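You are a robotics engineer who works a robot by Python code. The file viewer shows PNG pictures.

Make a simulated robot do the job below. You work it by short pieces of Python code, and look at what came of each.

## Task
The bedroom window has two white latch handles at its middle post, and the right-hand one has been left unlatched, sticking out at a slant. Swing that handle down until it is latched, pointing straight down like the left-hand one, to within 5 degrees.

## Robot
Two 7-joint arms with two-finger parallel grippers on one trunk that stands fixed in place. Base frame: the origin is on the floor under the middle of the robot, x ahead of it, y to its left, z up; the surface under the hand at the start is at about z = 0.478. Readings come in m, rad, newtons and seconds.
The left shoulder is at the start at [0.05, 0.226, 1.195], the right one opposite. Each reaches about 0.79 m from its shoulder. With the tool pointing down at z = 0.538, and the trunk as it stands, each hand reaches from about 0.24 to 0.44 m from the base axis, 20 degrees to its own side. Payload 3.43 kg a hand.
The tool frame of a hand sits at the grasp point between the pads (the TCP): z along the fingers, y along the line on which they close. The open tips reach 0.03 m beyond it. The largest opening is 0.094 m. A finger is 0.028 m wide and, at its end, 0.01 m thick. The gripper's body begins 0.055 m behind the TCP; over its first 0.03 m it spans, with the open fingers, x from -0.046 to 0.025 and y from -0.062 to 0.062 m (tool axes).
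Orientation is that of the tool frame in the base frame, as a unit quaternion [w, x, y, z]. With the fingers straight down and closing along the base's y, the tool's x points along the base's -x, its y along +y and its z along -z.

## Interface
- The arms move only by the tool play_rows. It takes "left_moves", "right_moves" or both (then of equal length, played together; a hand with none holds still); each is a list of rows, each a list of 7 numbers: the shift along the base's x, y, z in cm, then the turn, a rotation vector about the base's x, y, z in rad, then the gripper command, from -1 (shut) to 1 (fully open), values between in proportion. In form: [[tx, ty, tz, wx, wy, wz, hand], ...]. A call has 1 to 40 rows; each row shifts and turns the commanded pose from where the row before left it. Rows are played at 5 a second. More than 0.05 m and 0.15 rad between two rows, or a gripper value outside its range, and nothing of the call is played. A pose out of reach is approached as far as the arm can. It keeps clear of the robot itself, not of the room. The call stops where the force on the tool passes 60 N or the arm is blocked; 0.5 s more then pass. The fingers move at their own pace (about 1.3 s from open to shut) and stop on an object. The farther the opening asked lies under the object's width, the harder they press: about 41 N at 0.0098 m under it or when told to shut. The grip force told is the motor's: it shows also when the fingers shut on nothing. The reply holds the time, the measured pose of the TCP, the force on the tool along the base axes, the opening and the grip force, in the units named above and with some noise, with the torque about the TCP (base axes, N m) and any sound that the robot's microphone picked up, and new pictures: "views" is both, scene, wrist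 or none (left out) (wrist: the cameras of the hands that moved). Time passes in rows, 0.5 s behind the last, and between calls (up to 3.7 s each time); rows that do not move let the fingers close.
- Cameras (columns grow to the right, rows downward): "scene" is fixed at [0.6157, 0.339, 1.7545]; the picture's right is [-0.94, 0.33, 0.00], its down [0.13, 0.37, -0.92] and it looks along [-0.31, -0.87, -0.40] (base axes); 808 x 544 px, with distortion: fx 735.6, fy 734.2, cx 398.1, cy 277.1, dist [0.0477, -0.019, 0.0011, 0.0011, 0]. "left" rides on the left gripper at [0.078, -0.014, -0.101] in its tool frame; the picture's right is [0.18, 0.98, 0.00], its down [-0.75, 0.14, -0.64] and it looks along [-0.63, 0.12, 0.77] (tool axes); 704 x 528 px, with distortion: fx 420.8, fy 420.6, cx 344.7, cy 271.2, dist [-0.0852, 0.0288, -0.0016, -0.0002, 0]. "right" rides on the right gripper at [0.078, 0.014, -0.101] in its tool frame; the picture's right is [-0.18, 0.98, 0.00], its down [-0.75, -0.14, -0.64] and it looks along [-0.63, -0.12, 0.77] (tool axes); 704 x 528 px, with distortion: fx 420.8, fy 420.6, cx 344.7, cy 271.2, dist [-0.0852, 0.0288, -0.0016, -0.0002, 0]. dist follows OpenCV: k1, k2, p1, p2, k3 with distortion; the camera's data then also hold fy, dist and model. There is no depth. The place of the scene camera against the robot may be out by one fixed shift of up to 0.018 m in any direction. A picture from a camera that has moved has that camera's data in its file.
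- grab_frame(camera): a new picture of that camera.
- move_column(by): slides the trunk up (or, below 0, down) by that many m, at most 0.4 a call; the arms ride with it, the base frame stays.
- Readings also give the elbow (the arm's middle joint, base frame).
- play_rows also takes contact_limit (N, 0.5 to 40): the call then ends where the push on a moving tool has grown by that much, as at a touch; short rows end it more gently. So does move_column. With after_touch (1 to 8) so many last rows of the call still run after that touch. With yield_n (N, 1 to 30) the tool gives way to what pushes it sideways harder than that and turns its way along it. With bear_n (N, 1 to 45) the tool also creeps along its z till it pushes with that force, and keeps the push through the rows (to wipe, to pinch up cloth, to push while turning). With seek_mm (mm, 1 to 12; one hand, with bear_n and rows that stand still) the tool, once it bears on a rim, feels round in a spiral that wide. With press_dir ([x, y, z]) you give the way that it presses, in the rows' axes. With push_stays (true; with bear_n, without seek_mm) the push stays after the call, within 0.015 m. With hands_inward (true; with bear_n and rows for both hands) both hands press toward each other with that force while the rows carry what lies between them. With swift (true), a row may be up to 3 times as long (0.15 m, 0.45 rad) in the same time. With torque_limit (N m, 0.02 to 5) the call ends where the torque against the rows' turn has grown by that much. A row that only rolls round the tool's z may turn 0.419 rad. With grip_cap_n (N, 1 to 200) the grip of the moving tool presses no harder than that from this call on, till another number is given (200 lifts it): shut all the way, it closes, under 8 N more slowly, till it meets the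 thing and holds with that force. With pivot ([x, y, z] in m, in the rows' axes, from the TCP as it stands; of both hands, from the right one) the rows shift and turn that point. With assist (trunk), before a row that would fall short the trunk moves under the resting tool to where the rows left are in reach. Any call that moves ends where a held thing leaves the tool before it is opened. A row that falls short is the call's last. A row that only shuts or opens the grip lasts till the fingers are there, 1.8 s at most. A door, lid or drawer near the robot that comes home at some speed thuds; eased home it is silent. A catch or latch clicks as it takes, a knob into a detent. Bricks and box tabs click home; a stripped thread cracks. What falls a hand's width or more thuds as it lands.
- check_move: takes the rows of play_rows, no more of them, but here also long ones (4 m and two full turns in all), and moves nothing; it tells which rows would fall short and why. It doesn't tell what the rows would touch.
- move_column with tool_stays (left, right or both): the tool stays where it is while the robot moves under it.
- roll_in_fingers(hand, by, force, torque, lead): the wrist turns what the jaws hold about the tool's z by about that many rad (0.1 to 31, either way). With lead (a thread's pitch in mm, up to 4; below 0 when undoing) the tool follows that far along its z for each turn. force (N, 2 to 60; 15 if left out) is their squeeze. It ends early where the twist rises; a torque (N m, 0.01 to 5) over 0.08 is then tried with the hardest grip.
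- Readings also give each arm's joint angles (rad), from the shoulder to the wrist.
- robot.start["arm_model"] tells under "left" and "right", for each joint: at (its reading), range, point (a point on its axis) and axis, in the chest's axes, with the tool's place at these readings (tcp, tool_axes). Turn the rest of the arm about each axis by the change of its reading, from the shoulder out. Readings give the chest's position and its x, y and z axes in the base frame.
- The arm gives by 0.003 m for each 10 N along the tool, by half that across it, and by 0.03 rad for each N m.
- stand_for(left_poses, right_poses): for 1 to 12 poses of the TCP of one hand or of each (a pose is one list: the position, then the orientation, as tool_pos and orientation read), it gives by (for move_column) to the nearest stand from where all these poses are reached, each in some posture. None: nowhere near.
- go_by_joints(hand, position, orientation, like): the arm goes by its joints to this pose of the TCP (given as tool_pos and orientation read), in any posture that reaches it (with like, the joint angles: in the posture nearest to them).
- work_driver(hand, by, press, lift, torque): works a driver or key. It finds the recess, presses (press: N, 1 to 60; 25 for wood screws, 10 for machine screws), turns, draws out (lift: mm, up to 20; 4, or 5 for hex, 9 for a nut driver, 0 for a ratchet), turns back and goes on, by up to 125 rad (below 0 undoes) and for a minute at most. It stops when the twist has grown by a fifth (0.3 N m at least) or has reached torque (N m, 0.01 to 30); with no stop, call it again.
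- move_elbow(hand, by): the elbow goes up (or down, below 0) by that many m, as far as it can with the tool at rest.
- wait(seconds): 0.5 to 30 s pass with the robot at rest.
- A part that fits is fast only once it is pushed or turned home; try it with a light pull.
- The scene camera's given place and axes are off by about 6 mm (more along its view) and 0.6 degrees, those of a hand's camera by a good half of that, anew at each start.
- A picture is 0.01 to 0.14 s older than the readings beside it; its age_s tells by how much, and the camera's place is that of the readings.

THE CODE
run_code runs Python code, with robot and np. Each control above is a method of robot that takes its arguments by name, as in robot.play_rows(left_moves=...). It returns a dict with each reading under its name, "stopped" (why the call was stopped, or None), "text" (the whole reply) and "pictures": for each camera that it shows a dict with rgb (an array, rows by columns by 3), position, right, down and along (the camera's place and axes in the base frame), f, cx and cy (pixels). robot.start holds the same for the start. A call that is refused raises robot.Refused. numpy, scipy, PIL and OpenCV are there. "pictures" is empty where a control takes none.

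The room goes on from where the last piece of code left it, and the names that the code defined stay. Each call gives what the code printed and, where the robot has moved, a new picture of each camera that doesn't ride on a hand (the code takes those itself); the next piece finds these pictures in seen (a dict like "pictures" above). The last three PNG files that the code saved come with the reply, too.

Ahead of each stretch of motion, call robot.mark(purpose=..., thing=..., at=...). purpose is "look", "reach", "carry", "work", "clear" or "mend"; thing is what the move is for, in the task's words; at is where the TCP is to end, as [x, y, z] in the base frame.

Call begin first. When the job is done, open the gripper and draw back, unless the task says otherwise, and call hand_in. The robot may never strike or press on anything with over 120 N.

Request:
begin()

```text
The code runs in /workdir/runs/start0.
t: 0.0
left_tool_pos: [0.2811, -0.0246, 1.4348]
left_orientation: [0.0, 0.0, 1.0, 0.0]
left_force: [0.0, 0.1, 0.3]
left_wrist_torque: [0.01, 0.0, -0.02]
left_grip_width: 0.094
left_finger_force: 0.1
left_joint angles: [2.847, -0.045, -1.974, 0.955, -0.279, 2.011, -2.11]
left_elbow: [0.1468, 0.1935, 1.4836]
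right_tool_pos: [0.3026, -0.4226, 1.4348]
right_orientation: [0.0, 0.0, 1.0, -0.001]
right_force: [-0.2, -0.6, 0.1]
right_wrist_torque: [-0.04, 0.01, -0.02]
right_grip_width: 0.0939
right_finger_force: 0.0
right_joint angles: [2.838, -0.094, 2.002, 1.059, 0.349, 2.011, 2.176]
right_elbow: [0.1479, -0.2152, 1.4847]
trunk travel left (down, up): [-0.223, 0.044]
chest position: [0.0004, -0.0001, 1.1946]
chest axes: [[1.0, 0.0, 0.0], [0.0, 1.0, 0.0], [0.0, 0.0, 1.0]]
at 0 s; pictures: scene
```

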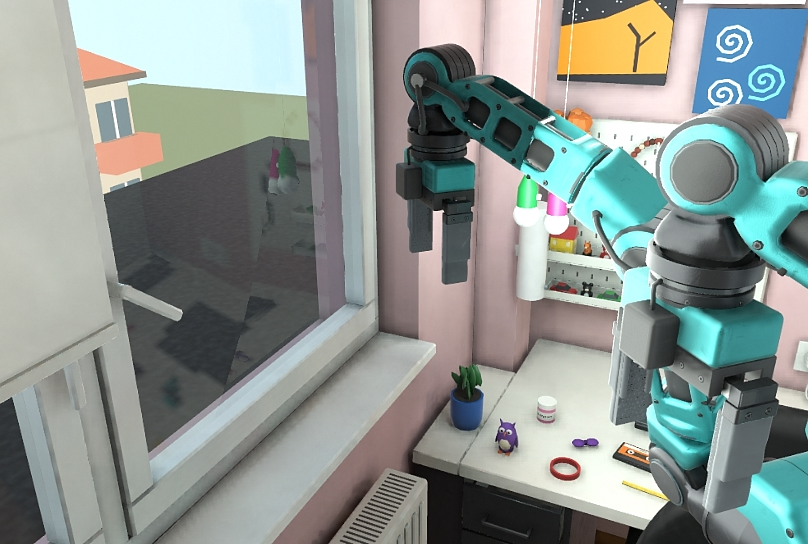

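```python
from PIL import Image
import cv2
print(robot.start.keys())
print(robot.start['arm_model'])
P={}
for c in ['scene','left','right']:
    r=robot.grab_frame(camera=c)
    p=r['pictures'][c]
    P[c]=p
    print(c,{k:v for k,v in p.items() if k!='rgb'})
    Image.fromarray(p['rgb']).save(f'{c}0.png')
im=Image.fromarray(P['scene']['rgb']).crop((0,220,260,480)).resize((1040,1040),Image.BICUBIC); im.save('crop0.png')
```

```text
dict_keys(['stopped', 'text', 't', 'left_tool_pos', 'left_orientation', 'left_force', 'left_wrist_torque', 'left_grip_width', 'left_finger_force', 'left_joint angles', 'left_elbow', 'right_tool_pos', 'right_orientation', 'right_force', 'right_wrist_torque', 'right_grip_width', 'right_finger_force', 'right_joint angles', 'right_elbow', 'trunk travel left (down, up)', 'chest position', 'chest axes', 'pictures', 'arm_model'])
{'left': {'at': [2.84716, -0.0459, -1.97467, 0.95522, -0.27978, 2.00992, -2.10993], 'range': [[-1.15192, 2.96706], [-0.40143, 2.56563], [-2.56563, 2.56563], [0.03491, 2.51327], [-2.86234, 2.86234], [-2.00713, 2.00713], [-3.00197, 3.00197]], 'point': [[0.05, 0.1612, 0.0], [0.05, 0.2256, 0.0], [0.0764, 0.2214, 0.0871], [0.1453, 0.1933, 0.2873], [0.1896, 0.1301, 0.3448], [0.2824, -0.0251, 0.4299], [0.2825, -0.0252, 0.3749]], 'axis': [[0.0, -1.0, 0.0], [-0.957, 0.0, 0.2902], [-0.2899, 0.0459, -0.956], [0.8852, 0.3926, -0.2496], [-0.4644, 0.7765, -0.4259], [0.8581, 0.5134, 0.0002], [-0.0006, 0.0006, 1.0]], 'slides': [False, False, False, False, False, False, False], 'tcp': [0.2825, -0.0252, 0.2399], 'tool_axes': [[-1.0, 0.0, -0.0006], [0.0, 1.0, -0.0006], [0.0006, -0.0006, -1.0]]}, 'right': {'at': [2.83721, -0.09355, 2.00119, 1.05959, 0.34924, 2.00992, 2.17625], 'range': [[-1.15192, 2.96706], [-0.40143, 2.56563], [-2.56563, 2.56563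], [0.03491, 2.51327], [-2.86234, 2.86234], [-2.00713, 2.00713], [-3.00197, 3.00197]], 'point': [[0.05, -0.1612, 0.0], [0.05, -0.2256, 0.0], [0.0772, -0.2171, 0.0866], [0.1491, -0.2153, 0.2877], [0.1987, -0.2748, 0.3448], [0.3017, -0.4234, 0.43], [0.3017, -0.4235, 0.375]], 'axis': [[0.0, -1.0, 0.0], [0.954, 0.0, -0.2997], [0.2984, 0.0934, 0.9499], [0.8554, 0.4154, -0.3096], [0.5153, -0.7435, 0.4263], [0.8219, 0.5696, -0.0001], [0.0006, -0.0011, -1.0]], 'slides': [False, False, False, False, False, False, False], 'tcp': [0.3018, -0.4236, 0.24], 'tool_axes': [[-1.0, -0.0005, -0.0006], [-0.0005, 1.0, -0.0011], [0.0006, -0.0011, -1.0]]}}
scene {'position': array([0.6157, 0.339 , 1.7545]), 'right': array([-0.9423,  0.3346,  0.    ]), 'down': array([ 0.1327,  0.3736, -0.918 ]), 'along': array([-0.3072, -0.8651, -0.3965]), 'f': 735.6, 'cx': 398.1, 'cy': 277.1, 'fy': 734.2, 'dist': array([ 0.0477, -0.019 ,  0.0011,  0.0011,  0.    ]), 'model': 'radial', 'age_s': 0.115}
left {'position': array([ 0.2036, -0.0393,  1.5361]), 'right': array([-1.829e-01,  9.831e-01,  5.000e-04]), 'down': array([0.7548, 0.1402, 0.6408]), 'along': array([ 0.6299,  0.1177, -0.7677]), 'f': 420.8, 'cx': 344.7, 'cy': 271.2, 'fy': 420.6, 'dist': array([-0.0852,  0.0288, -0.0016, -0.0002,  0.    ]), 'model': 'radial', 'age_s': 0.117}
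right {'position': array([ 0.2255, -0.4097,  1.5358]), 'right': array([ 1.831e-01,  9.831e-01, -3.000e-04]), 'down': array([ 0.7535, -0.1402,  0.6423]), 'along': array([ 0.6315, -0.1179, -0.7664]), 'f': 420.8, 'cx': 344.7, 'cy': 271.2, 'fy': 420.6, 'dist': array([-0.0852,  0.0288, -0.0016, -0.0002,  0.    ]), 'model': 'radial', 'age_s': 0.116}
at 0 s; pictures: left0.png, right0.png, crop0.png
```

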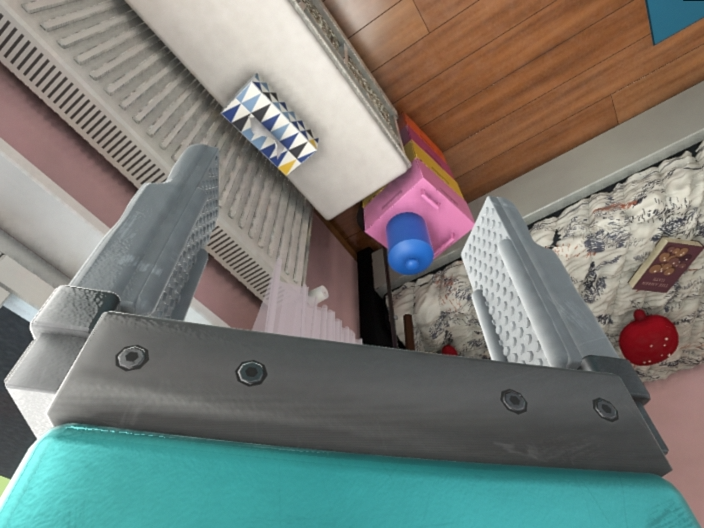

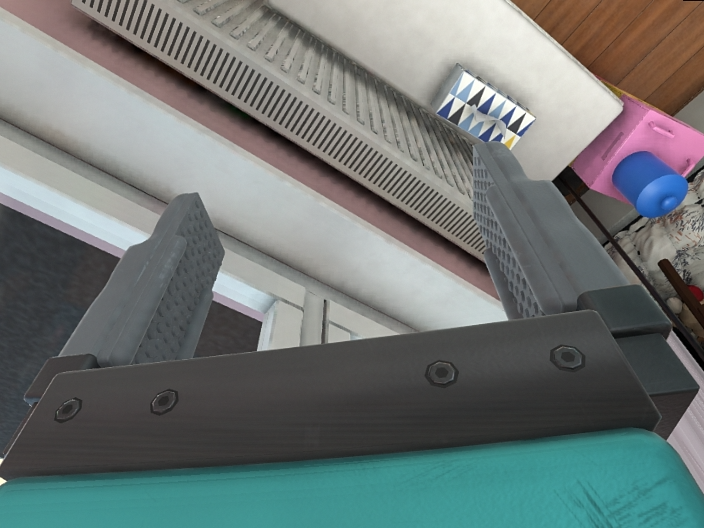

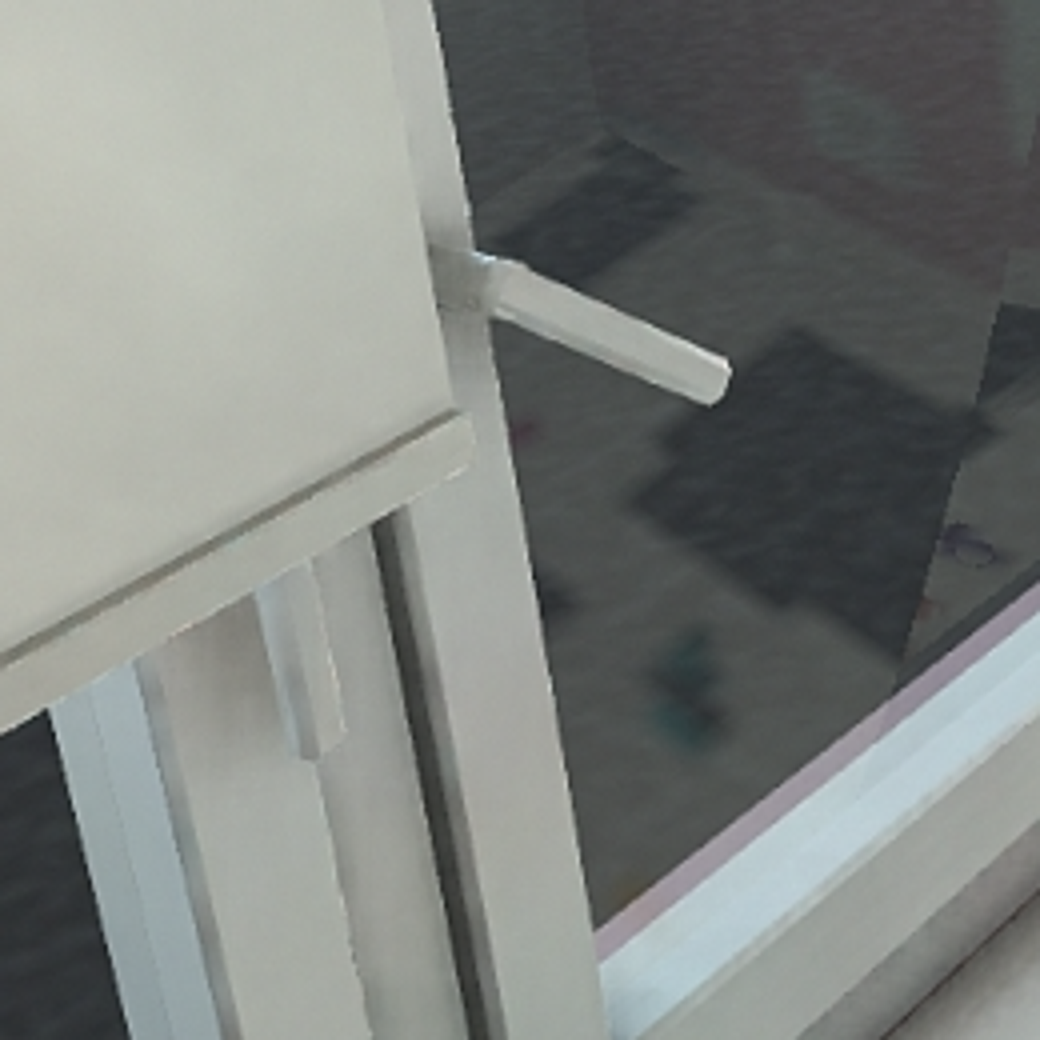

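```python
def ray(p,u,v):
    K=np.array([[p['f'],0,p['cx']],[0,p.get('fy',p['f']),p['cy']],[0,0,1]])
    x,y=cv2.undistortPoints(np.array([[[u,v]]],float),K,np.array(p['dist'],float))[0,0]
    d=x*np.array(p['right'])+y*np.array(p['down'])+np.array(p['along'])
    return np.array(p['position']),d/np.linalg.norm(d)
def proj(p,X):
    X=np.atleast_2d(X)-p['position']
    c=np.stack([X@p['right'],X@p['down'],X@p['along']],1)
    K=np.array([[p['f'],0,p['cx']],[0,p.get('fy',p['f']),p['cy']],[0,0,1]])
    return cv2.projectPoints(c,np.zeros(3),np.zeros(3),K,np.array(p['dist'],float))[0][:,0]
def tri(rs):
    A=np.zeros((3,3));b=np.zeros(3)
    for o,d in rs:
        M=np.eye(3)-np.outer(d,d);A+=M;b+=M@o
    X=np.linalg.solve(A,b)
    return X,[np.linalg.norm(np.cross(X-o,d)) for o,d in rs]
from PIL import ImageDraw
def crop(p,box,s,name,grid=20,pts=None):
    im=Image.fromarray(p['rgb']).crop(box).resize(((box[2]-box[0])*s,(box[3]-box[1])*s),Image.BICUBIC)
    d=ImageDraw.Draw(im)
    for u in range(-(-box[0]//grid)*grid,box[2],grid):
        x=(u+.5-box[0])*s; d.line([(x,0),(x,8)],fill=(255,0,0)); d.text((x+2,8),str(u),fill=(255,0,0))
    for v in range(-(-box[1]//grid)*grid,box[3],grid):
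        y=(v+.5-box[1])*s; d.line([(0,y),(8,y)],fill=(255,0,0)); d.text((10,y-5),str(v),fill=(255,0,0))
    if pts is not None:
        for u,v in pts:
            x=(u+.5-box[0])*s;y=(v+.5-box[1])*s; d.ellipse([x-2,y-2,x+2,y+2],fill=(255,0,0))
    im.save(name)
crop(P['scene'],(0,260,460,544),3,'a.png')
crop(P['right'],(180,200,460,380),5,'b.png')
crop(P['left'],(0,180,160,440),4,'c.png')
```

```text
at 0 s; pictures: a.png, b.png, c.png
```

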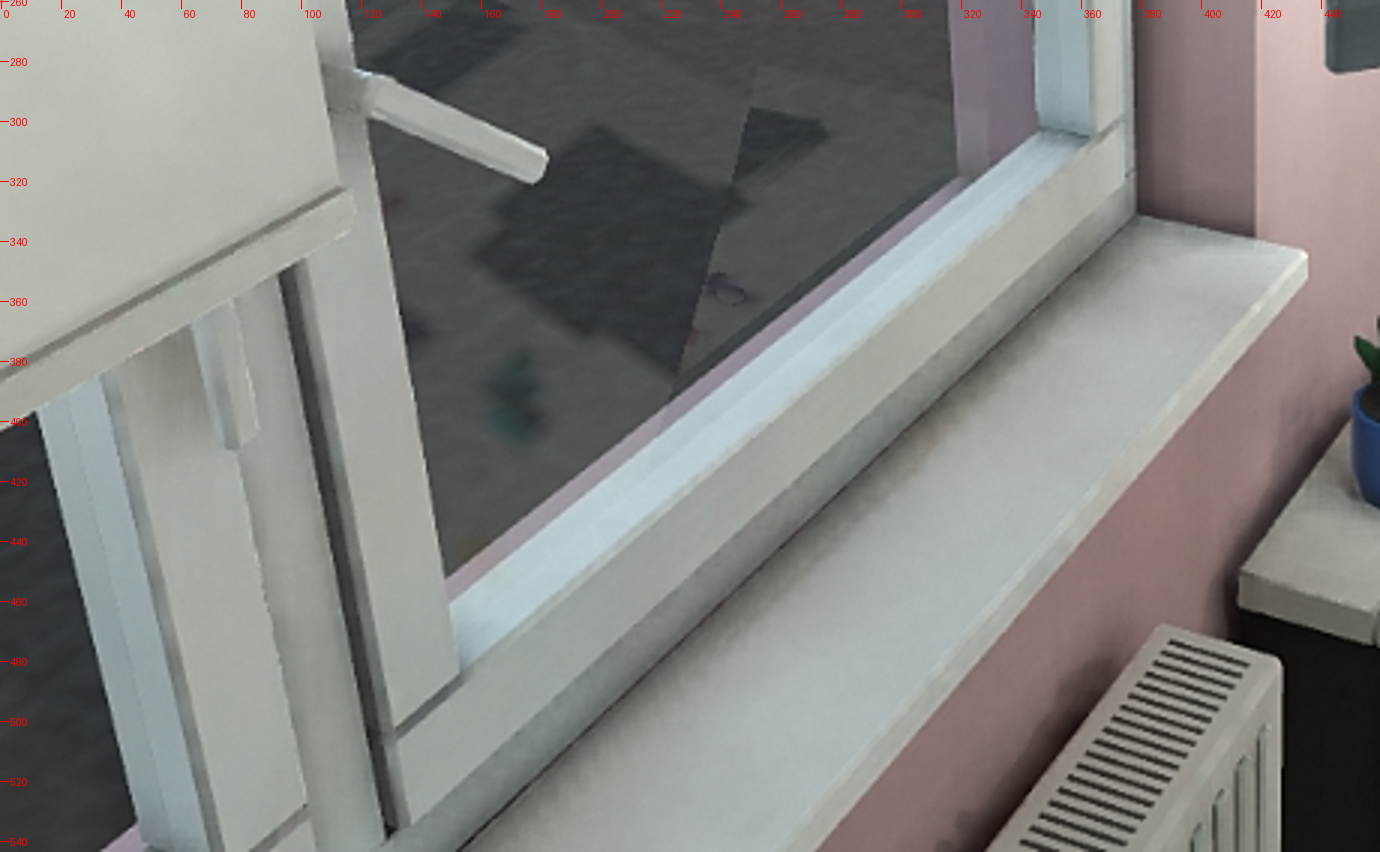

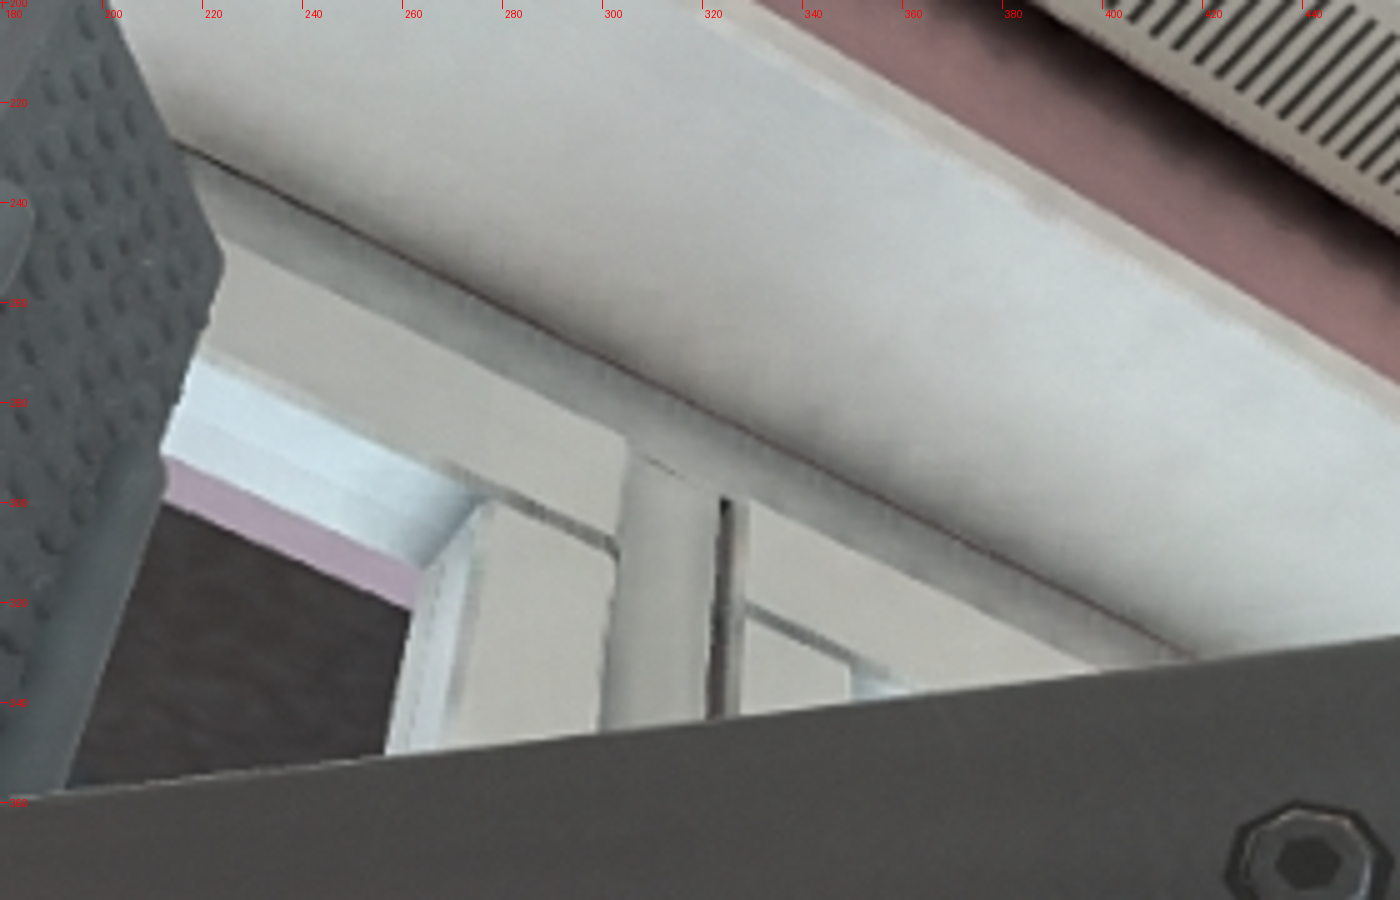

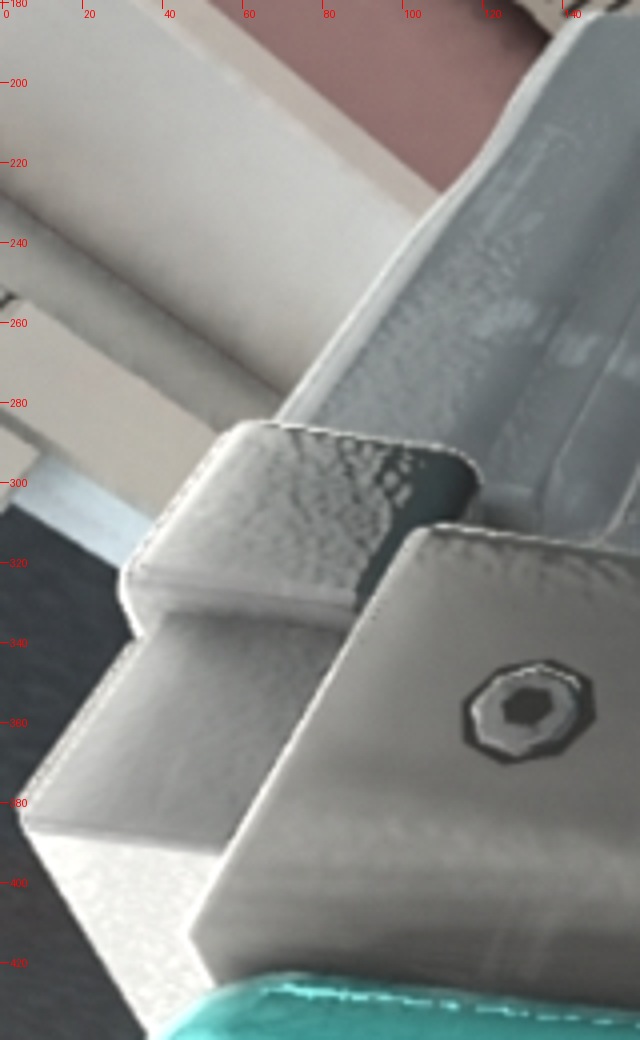

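```python
S,R,L=P['scene'],P['right'],P['left']
for a,b in [((131.7,504),(303,309)),((152.7,485.5),(279,298.5)),((136,534),(304.5,287)),((101,529.5),(329,321))]:
    print(tri([ray(S,*a),ray(R,*b)]))
print(tri([ray(L,9,293),ray(R,350,332)]),tri([ray(L,4,253),ray(R,329.5,300)]))
def hit(p,u,v,n,c):
    o,d=ray(p,u,v); return o+d*(c-n@o)/(n@d)
ez=np.array([0,0,1.])
def hd(p,a,b):
    A=hit(p,*a,ez,1.0);B=hit(p,*b,ez,1.0);d=B-A
    return np.degrees(np.arctan2(d[1],d[0]))
print(hd(S,(378,331),(153,543)),hd(S,(362,305),(152.5,483)),hd(S,(433,344),(262,543)))
print(hd(R,(215,228),(418,331)),hd(R,(0,121),(418,331)),hd(R,(32,0),(495,300)))
print(hd(L,(0,227),(69,278)))
```

```text
(array([ 0.69030814, -0.56522373,  1.05178437]), [np.float64(0.00044068559148029195), np.float64(0.0004406855914803242)])
(array([ 0.66123521, -0.59734576,  1.05092762]), [np.float64(0.00046466984347424137), np.float64(0.0004646698434743327)])
(array([ 0.69144862, -0.56715177,  0.9969999 ]), [np.float64(0.00030723730140100244), np.float64(0.0003072373014011014)])
(array([ 0.72981265, -0.53063786,  1.04824107]), [np.float64(7.326171949192271e-05), np.float64(7.326171949196023e-05)])
(array([ 0.75097381, -0.49915772,  1.05468969]), [np.float64(0.0036450073784244914), np.float64(0.0036450073784245985)]) (array([ 0.71846601, -0.52968918,  1.00002421]), [np.float64(0.006425496586302395), np.float64(0.006425496586302511)])
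45.37284060649571 45.63282077895431 45.873735063866
44.73363309802372 45.14082349366431 42.64176881418709
43.751694673795306
at 0 s; pictures: none, as the robot has not moved
```

```python
a=np.radians(45.3)
t=np.array([np.cos(a),np.sin(a),0]); n=np.array([np.sin(a),-np.cos(a),0])
W=lambda X:np.round([X@t,X@n,X[2]],4)
B=lambda a,b,c:a*t+b*n+c*ez
for X in [[0.69030814, -0.56522373,  1.05178437],[ 0.66123521, -0.59734576,  1.05092762],[ 0.72981265, -0.53063786,  1.04824107]]: print(W(np.array(X)))
for c in [0.888,0.86,0.85,0.84,0.83,0.82,0.80]:
    print(c,'root',W(hit(S,124,292,n,c)),'tip',W(hit(S,180,315,n,c)),'left tip',W(hit(S,80,406,n,c)),'blind corner',W(hit(S,117,336,n,c)))
print('sill',W(hit(S,378,331,n,0.9)),W(hit(S,433,344,ez,0.955)))
print(W(robot.start['right_tool_pos']*np.ones(3)),W(robot.start['left_tool_pos']*np.ones(3)),W(np.array([.05,-.226,1.195])), W(S['position']))
crop(S,(50,260,200,420),7,'a.png',10)
```

```text
[0.0838 0.8882 1.0518]
[0.0405 0.8902 1.0509]
[0.1362 0.892  1.0482]
0.888 root [0.0387 0.888  1.3589] tip [-0.0551  0.888   1.2837] left tip [0.1349 0.888  1.2432] blind corner [0.0614 0.888  1.3057]
0.86 root [0.0646 0.86   1.375 ] tip [-0.0254  0.86    1.3028] left tip [0.1568 0.86   1.264 ] blind corner [0.0863 0.86   1.324 ]
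0.85 root [0.0738 0.85   1.3807] tip [-0.0149  0.85    1.3096] left tip [0.1646 0.85   1.2714] blind corner [0.0952 0.85   1.3305]
0.84 root [0.083  0.84   1.3864] tip [-0.0043  0.84    1.3165] left tip [0.1725 0.84   1.2788] blind corner [0.1041 0.84   1.337 ]
0.83 root [0.0922 0.83   1.3922] tip [0.0063 0.83   1.3233] left tip [0.1803 0.83   1.2862] blind corner [0.113  0.83   1.3435]
0.82 root [0.1015 0.82   1.3979] tip [0.0169 0.82   1.3301] left tip [0.1881 0.82   1.2937] blind corner [0.1219 0.82   1.35  ]
0.8 root [0.1199 0.8    1.4094] tip [0.0381 0.8    1.3438] left tip [0.2038 0.8    1.3085] blind corner [0.1397 0.8    1.3631]
sill [-0.7067  0.9     0.9469] [-0.689  0.752  0.955]
[-0.0875  0.5123  1.4348] [0.1802 0.2171 1.4348] [-0.1255  0.1945  1.195 ] [0.674  0.1992 1.7545]
at 0 s; pictures: a.png
```

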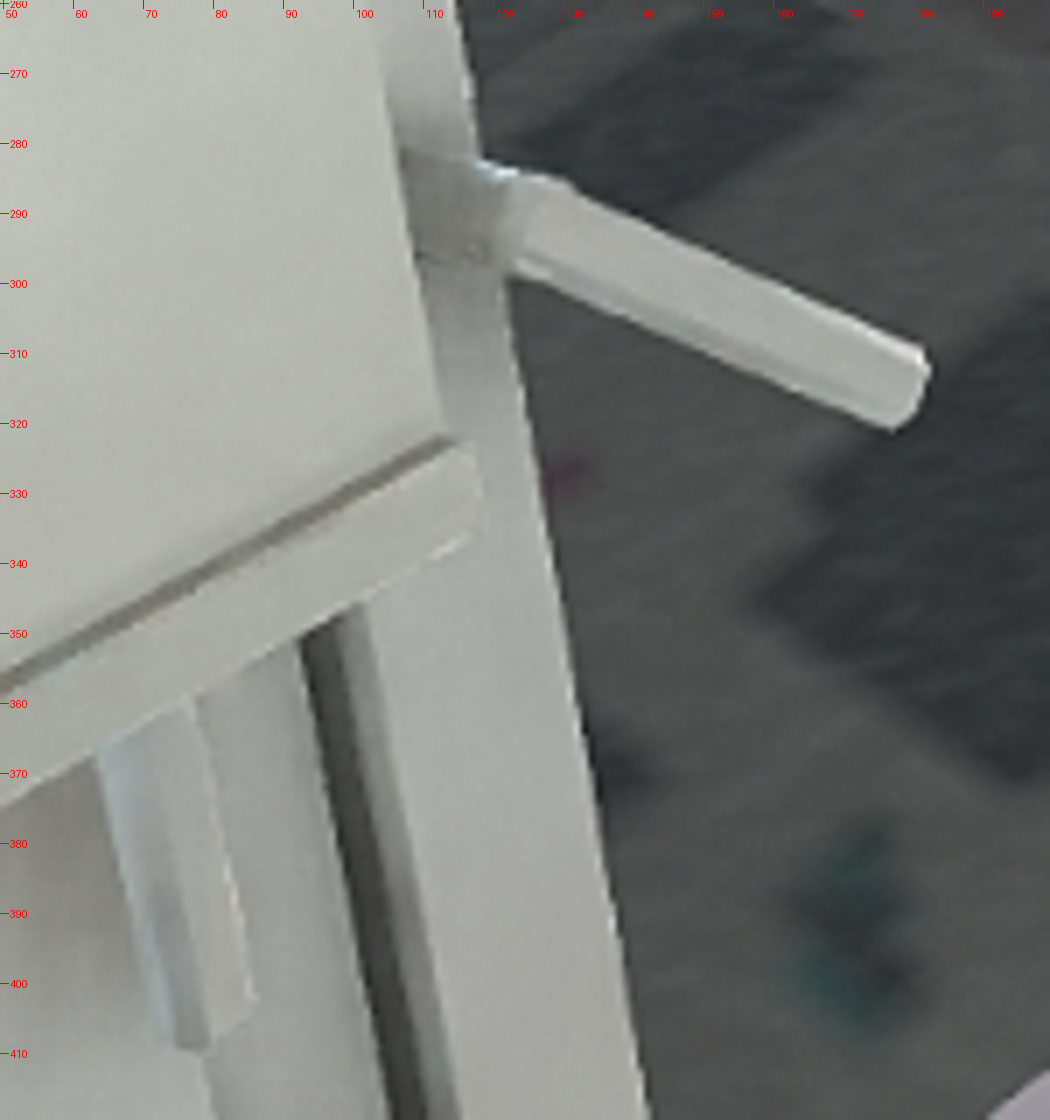

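```python
from scipy.spatial.transform import Rotation as Ro, Slerp
def q2R(q): return Ro.from_quat([q[1],q[2],q[3],q[0]])
def R2q(R): 
    q=R.as_quat(); return [float(q[3]),float(q[0]),float(q[1]),float(q[2])]
def hdir(th): return -np.sin(th)*t-np.cos(th)*ez
def Rg(th):
    x=hdir(th); return Ro.from_matrix(np.stack([x,np.cross(n,x),n],1))
piv=B(0.063,0.845,1.374); th0=np.radians(51)
pre=piv+0.075*hdir(th0)-0.11*n
p0=np.array(robot.start['right_tool_pos']);R0=q2R(robot.start['right_orientation'])
print(pre,W(pre),(Rg(th0)*R0.inv()).as_rotvec(),(Rg(th0)*R0.inv()).magnitude(), (Rg(th0+np.pi)*R0.inv()).magnitude())
def rows_from(ps,Rs,gs):
    return [[*map(float,(ps[i+1]-ps[i])*100),*map(float,(Rs[i+1]*Rs[i].inv()).as_rotvec()),float(gs[i])] for i in range(len(ps)-1)]
def line(p0,R0,p1,R1,N,g0,g1=None,ease=True):
    g1=g0 if g1 is None else g1
    if ease:
        w=np.minimum(1,np.minimum(np.arange(1,N+1),np.arange(N,0,-1))/3); s=np.r_[0,np.cumsum(w)/w.sum()]
    else: s=np.linspace(0,1,N+1)
    rv=(R1*R0.inv()).as_rotvec()
    return rows_from([p0+(p1-p0)*k for k in s],[Ro.from_rotvec(rv*k)*R0 for k in s],g0+(g1-g0)*s[1:])
for flip in [0,np.pi]:
    g=piv+0.075*hdir(th0)
    rows=line(p0,R0,pre,Rg(th0+flip),20,1,0.1)+line(pre,Rg(th0+flip),g,Rg(th0+flip),4,0.1,ease=False)
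    ths=np.linspace(th0,0,9)
    rows+=rows_from([piv+0.075*hdir(x) for x in ths],[Rg(x+flip) for x in ths],[-1]*8)
    r=robot.check_move(right_moves=rows); print(r)
```

```text
[ 0.52575345 -0.51364436  1.32680097] [0.0047 0.735  1.3268] [-1.16324923 -1.05425533  0.087388  ] 1.5723357578117703 3.0648115850136874
{'stopped': None, 'text': 'every row is in reach', 'every row is in reach': '', 'pictures': {}}
{'stopped': None, 'text': 'right hand would fall short: row 19, 20, 21, 22, 23, 24, 25, 26, 27, 28, 29, 30, 31, 32 (row 19: joint 5, 7 at its end (1 is at the shoulder); short by 0.012 m and 0.14 rad; another posture of the arm reaches the last pose; with assist the robot looks for a place from which the rows are in reach)', 'right hand would fall short': 'row 19, 20, 21, 22, 23, 24, 25, 26, 27, 28, 29, 30, 31, 32 (row 19: joint 5, 7 at its end (1 is at the shoulder); short by 0.012 m and 0.14 rad; another posture of the arm reaches the last pose; with assist the robot looks for a place from which the rows are in reach)', 'pictures': {}}
at 0 s; pictures: scene
```

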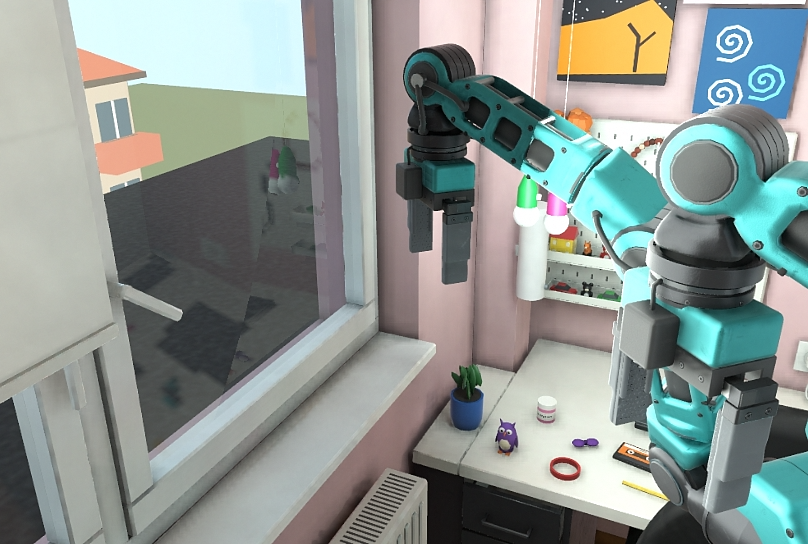

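```python
o,d=ray(S,288,183)
c=0.915
o2=o+2*(c-o@n)*n; d2=d-2*(d@n)*n
X,e=tri([ray(S,526,214),(o2,d2)]); print(X,W(X),e)
```

```text
[-0.17144599 -1.03155465  1.23307743] [-0.8538  0.6037  1.2331] [np.float64(0.002400219016344101), np.float64(0.0024002190163443324)]
at 0 s; pictures: none, as the robot has not moved
```

```python
robot.mark(purpose='reach',thing='right-hand window latch handle',at=[float(x) for x in piv+0.075*hdir(th0)])
rows=line(p0,R0,pre,Rg(th0),15,1,0.1)
r=robot.play_rows(right_moves=rows,views='both')
print(r['text'])
R1=r['pictures']['right']; r1=r
Image.fromarray(R1['rgb']).save('r1.png')
```

```text
t: 3.5
left_tool_pos: [0.2811, -0.0248, 1.4349]
left_orientation: [0.0, 0.0, 1.0, 0.0]
left_force: [0.1, 0.3, 0.0]
left_wrist_torque: [-0.01, -0.01, 0.0]
left_grip_width: 0.094
left_finger_force: 0.3
left_joint angles: [2.847, -0.045, -1.974, 0.956, -0.279, 2.009, -2.11]
left_elbow: [0.1443, 0.1923, 1.4861]
right_tool_pos: [0.5252, -0.515, 1.3258]
right_orientation: [0.476, -0.038, 0.705, -0.524]
right_force: [-0.2, 0.2, -1.3]
right_wrist_torque: [0.02, -0.02, -0.04]
right_grip_width: 0.0521
right_finger_force: 0.1
right_joint angles: [2.721, -0.061, 2.553, 1.829, 0.461, -0.567, 2.142]
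right_elbow: [0.1915, -0.2177, 1.4647]
right joints allow a turn about the tool's z of: [0.873, -1.222]
trunk travel left (down, up): [-0.223, 0.044]
chest position: [0.0003, -0.0001, 1.195]
chest axes: [[1.0, 0.0, 0.0001], [0.0, 1.0, 0.0], [-0.0001, 0.0, 1.0]]
at 4 s; pictures: scene, r1.png
```

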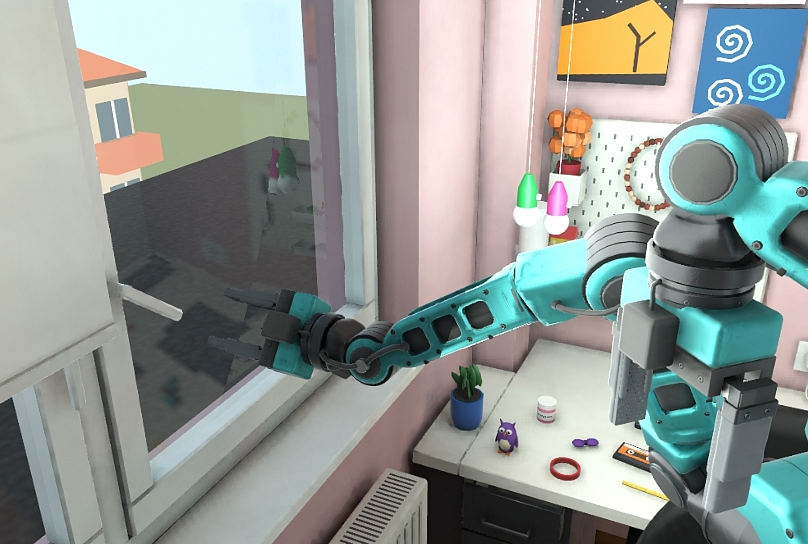

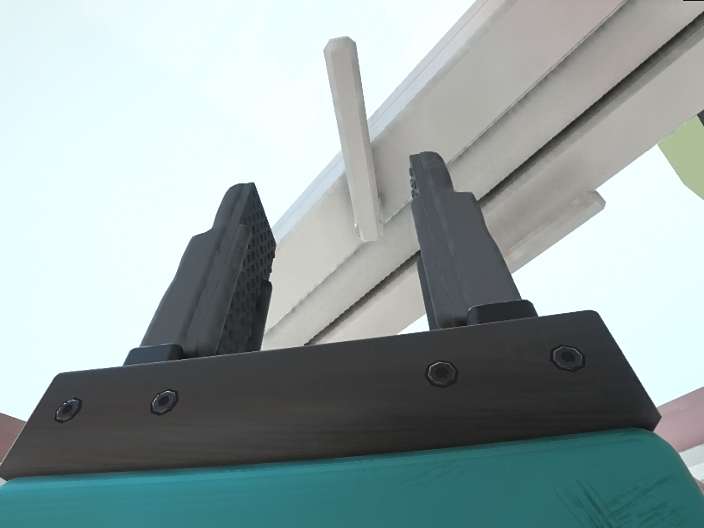

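```python
for c in [0.84,0.8,0.76,0.72,0.68,0.6,0.5]:
    X=hit(S,117,336,n,c); print(W(X),proj(R1,X))
print({k:v for k,v in R1.items() if k!='rgb'})
R1=robot.grab_frame(camera='right')['pictures']['right']
print({k:v for k,v in R1.items() if k!='rgb'})
def enh(p,lo,hi):
    q=dict(p); q['rgb']=np.clip((p['rgb'].astype(float)-lo)/(hi-lo)*255,0,255).astype(np.uint8); return q
crop(enh(R1,120,255),(290,20,440,270),5,'a.png',10)
crop(enh(R1,120,240),(330,170,420,260),11,'b.png',10)
crop(enh(R1,120,255),(480,100,704,300),5,'c.png',10)
```

```text
[0.1041 0.84   1.337 ] [[459.35575761 244.4767773 ]]
[0.1397 0.8    1.3631] [[477.22840018 341.54065544]]
[0.1753 0.76   1.3891] [[494.08099215 438.46545889]]
[0.2108 0.72   1.4152] [[509.95461872 533.56186894]]
[0.2464 0.68   1.4412] [[525.72606211 627.50199043]]
[0.3176 0.6    1.4934] [[567.81573284 840.13821909]]
[0.4065 0.5    1.5585] [[ 712.23141819 1397.16853527]]
{'position': array([ 0.4195, -0.48  ,  1.2663]), 'right': array([ 0.5385,  0.5417, -0.6455]), 'down': array([-0.1106,  0.8048,  0.5831]), 'along': array([ 0.8353, -0.2426,  0.4933]), 'f': 420.8, 'cx': 344.7, 'cy': 271.2, 'fy': 420.6, 'dist': array([-0.0852,  0.0288, -0.0016, -0.0002,  0.    ]), 'model': 'radial', 'age_s': 0.094}
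{'position': array([ 0.4195, -0.48  ,  1.2663]), 'right': array([ 0.5385,  0.5417, -0.6455]), 'down': array([-0.1106,  0.8048,  0.5831]), 'along': array([ 0.8353, -0.2426,  0.4933]), 'f': 420.8, 'cx': 344.7, 'cy': 271.2, 'fy': 420.6, 'dist': array([-0.0852,  0.0288, -0.0016, -0.0002,  0.    ]), 'model': 'radial', 'age_s': 0.094}
at 4 s; pictures: a.png, b.png, c.png
```

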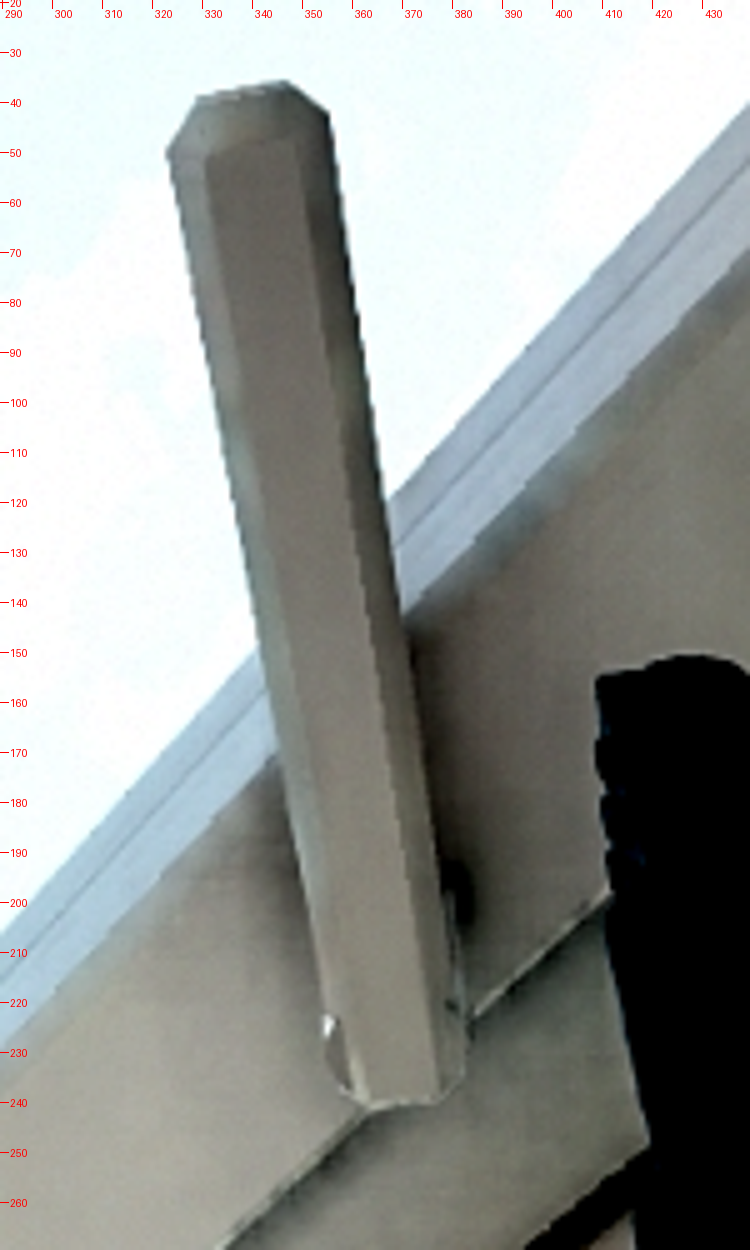

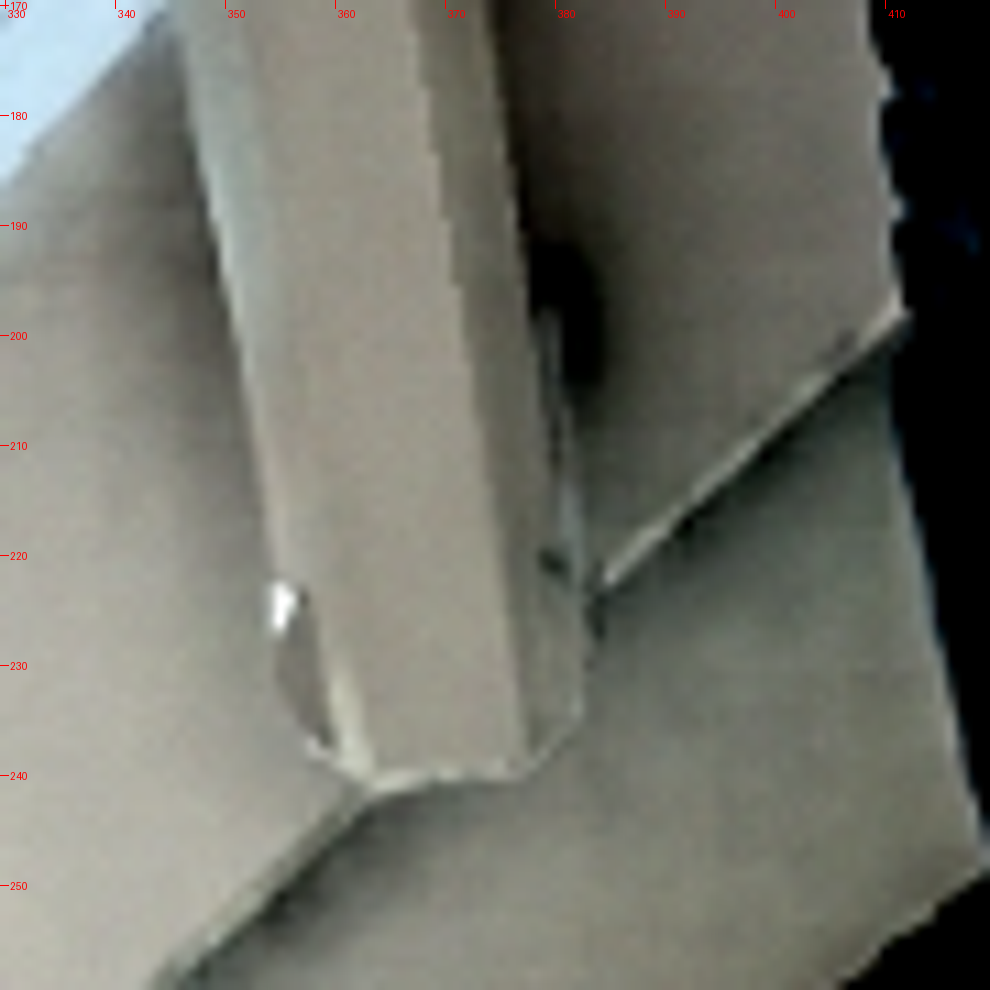

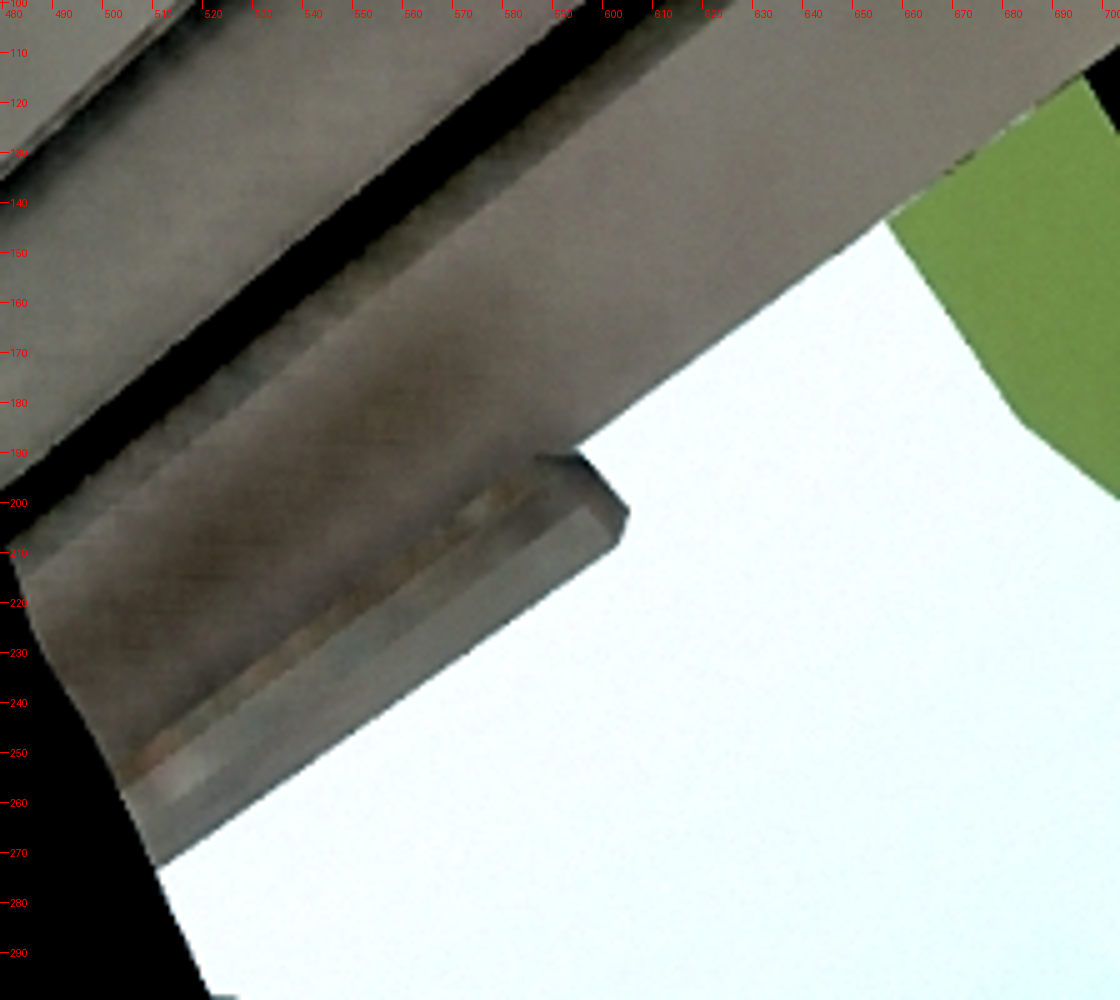

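```python
S1=r1['pictures']['scene']
for nm,a_,b_ in [('tip',(180.5,314),(339.5,48.5)),('root',(124.5,289),(370,240)),('ltip',(82.5,404),(599.5,205))]:
    X,e=tri([ray(S,*a_),ray(R1,*b_)]); print(nm,W(X),np.round(e,4))
# vertical edges: hand camera only
def tri2(rs):
    return tri([(o*[1,1,0],d*[1,1,0]/np.linalg.norm(d[:2])) for o,d in rs])
print('right sash left edge',W(tri2([ray(R,303,309),ray(R1,400,208)])[0]),W(tri2([ray(S,131.7,504),ray(R1,400,208)])[0]))
print('right sash right edge',W(tri2([ray(R,279,298.5),ray(R1,400,117)])[0]),W(tri2([ray(S,152.7,485.5),ray(R1,400,117)])[0]))
print('left sash right edge',W(tri2([ray(R,329,321),ray(R1,560,155)])[0]),W(tri2([ray(S,101,529.5),ray(R1,560,155)])[0]))
def fing(p,q,w):
    Rm=q2R(q); out=[]
    for sy in(-1,1):
        for x in(-.014,.014):
            for y in (0,0.01):
                out.append(np.array(p)+Rm.apply([x,sy*(w/2+y),0.03]))
    return np.array(out)
F=fing(r1['right_tool_pos'],r1['right_orientation'],r1['right_grip_width'])
crop(S1,(190,270,330,390),8,'a.png',10,proj(S1,F))
F0=fing(robot.start['right_tool_pos'],robot.start['right_orientation'],.094)
crop(S,(390,190,490,300),8,'b.png',10,proj(S,F0))
crop(R1,(180,120,500,300),4,'c.png',10,proj(R1,F))
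```

```text
tip [-0.0202  0.8554  1.3051] [0.0024 0.0024]
root [0.068  0.856  1.3793] [0.0018 0.0018]
ltip [0.1572 0.8547 1.2666] [0.0016 0.0016]
right sash left edge [0.0953 0.9119 0.    ] [0.0833 0.8885 0.    ]
right sash right edge [0.0273 0.8568 0.    ] [0.0389 0.8916 0.    ]
left sash right edge [0.1327 0.8864 0.    ] [0.1364 0.8916 0.    ]
at 4 s; pictures: a.png, b.png, c.png
```

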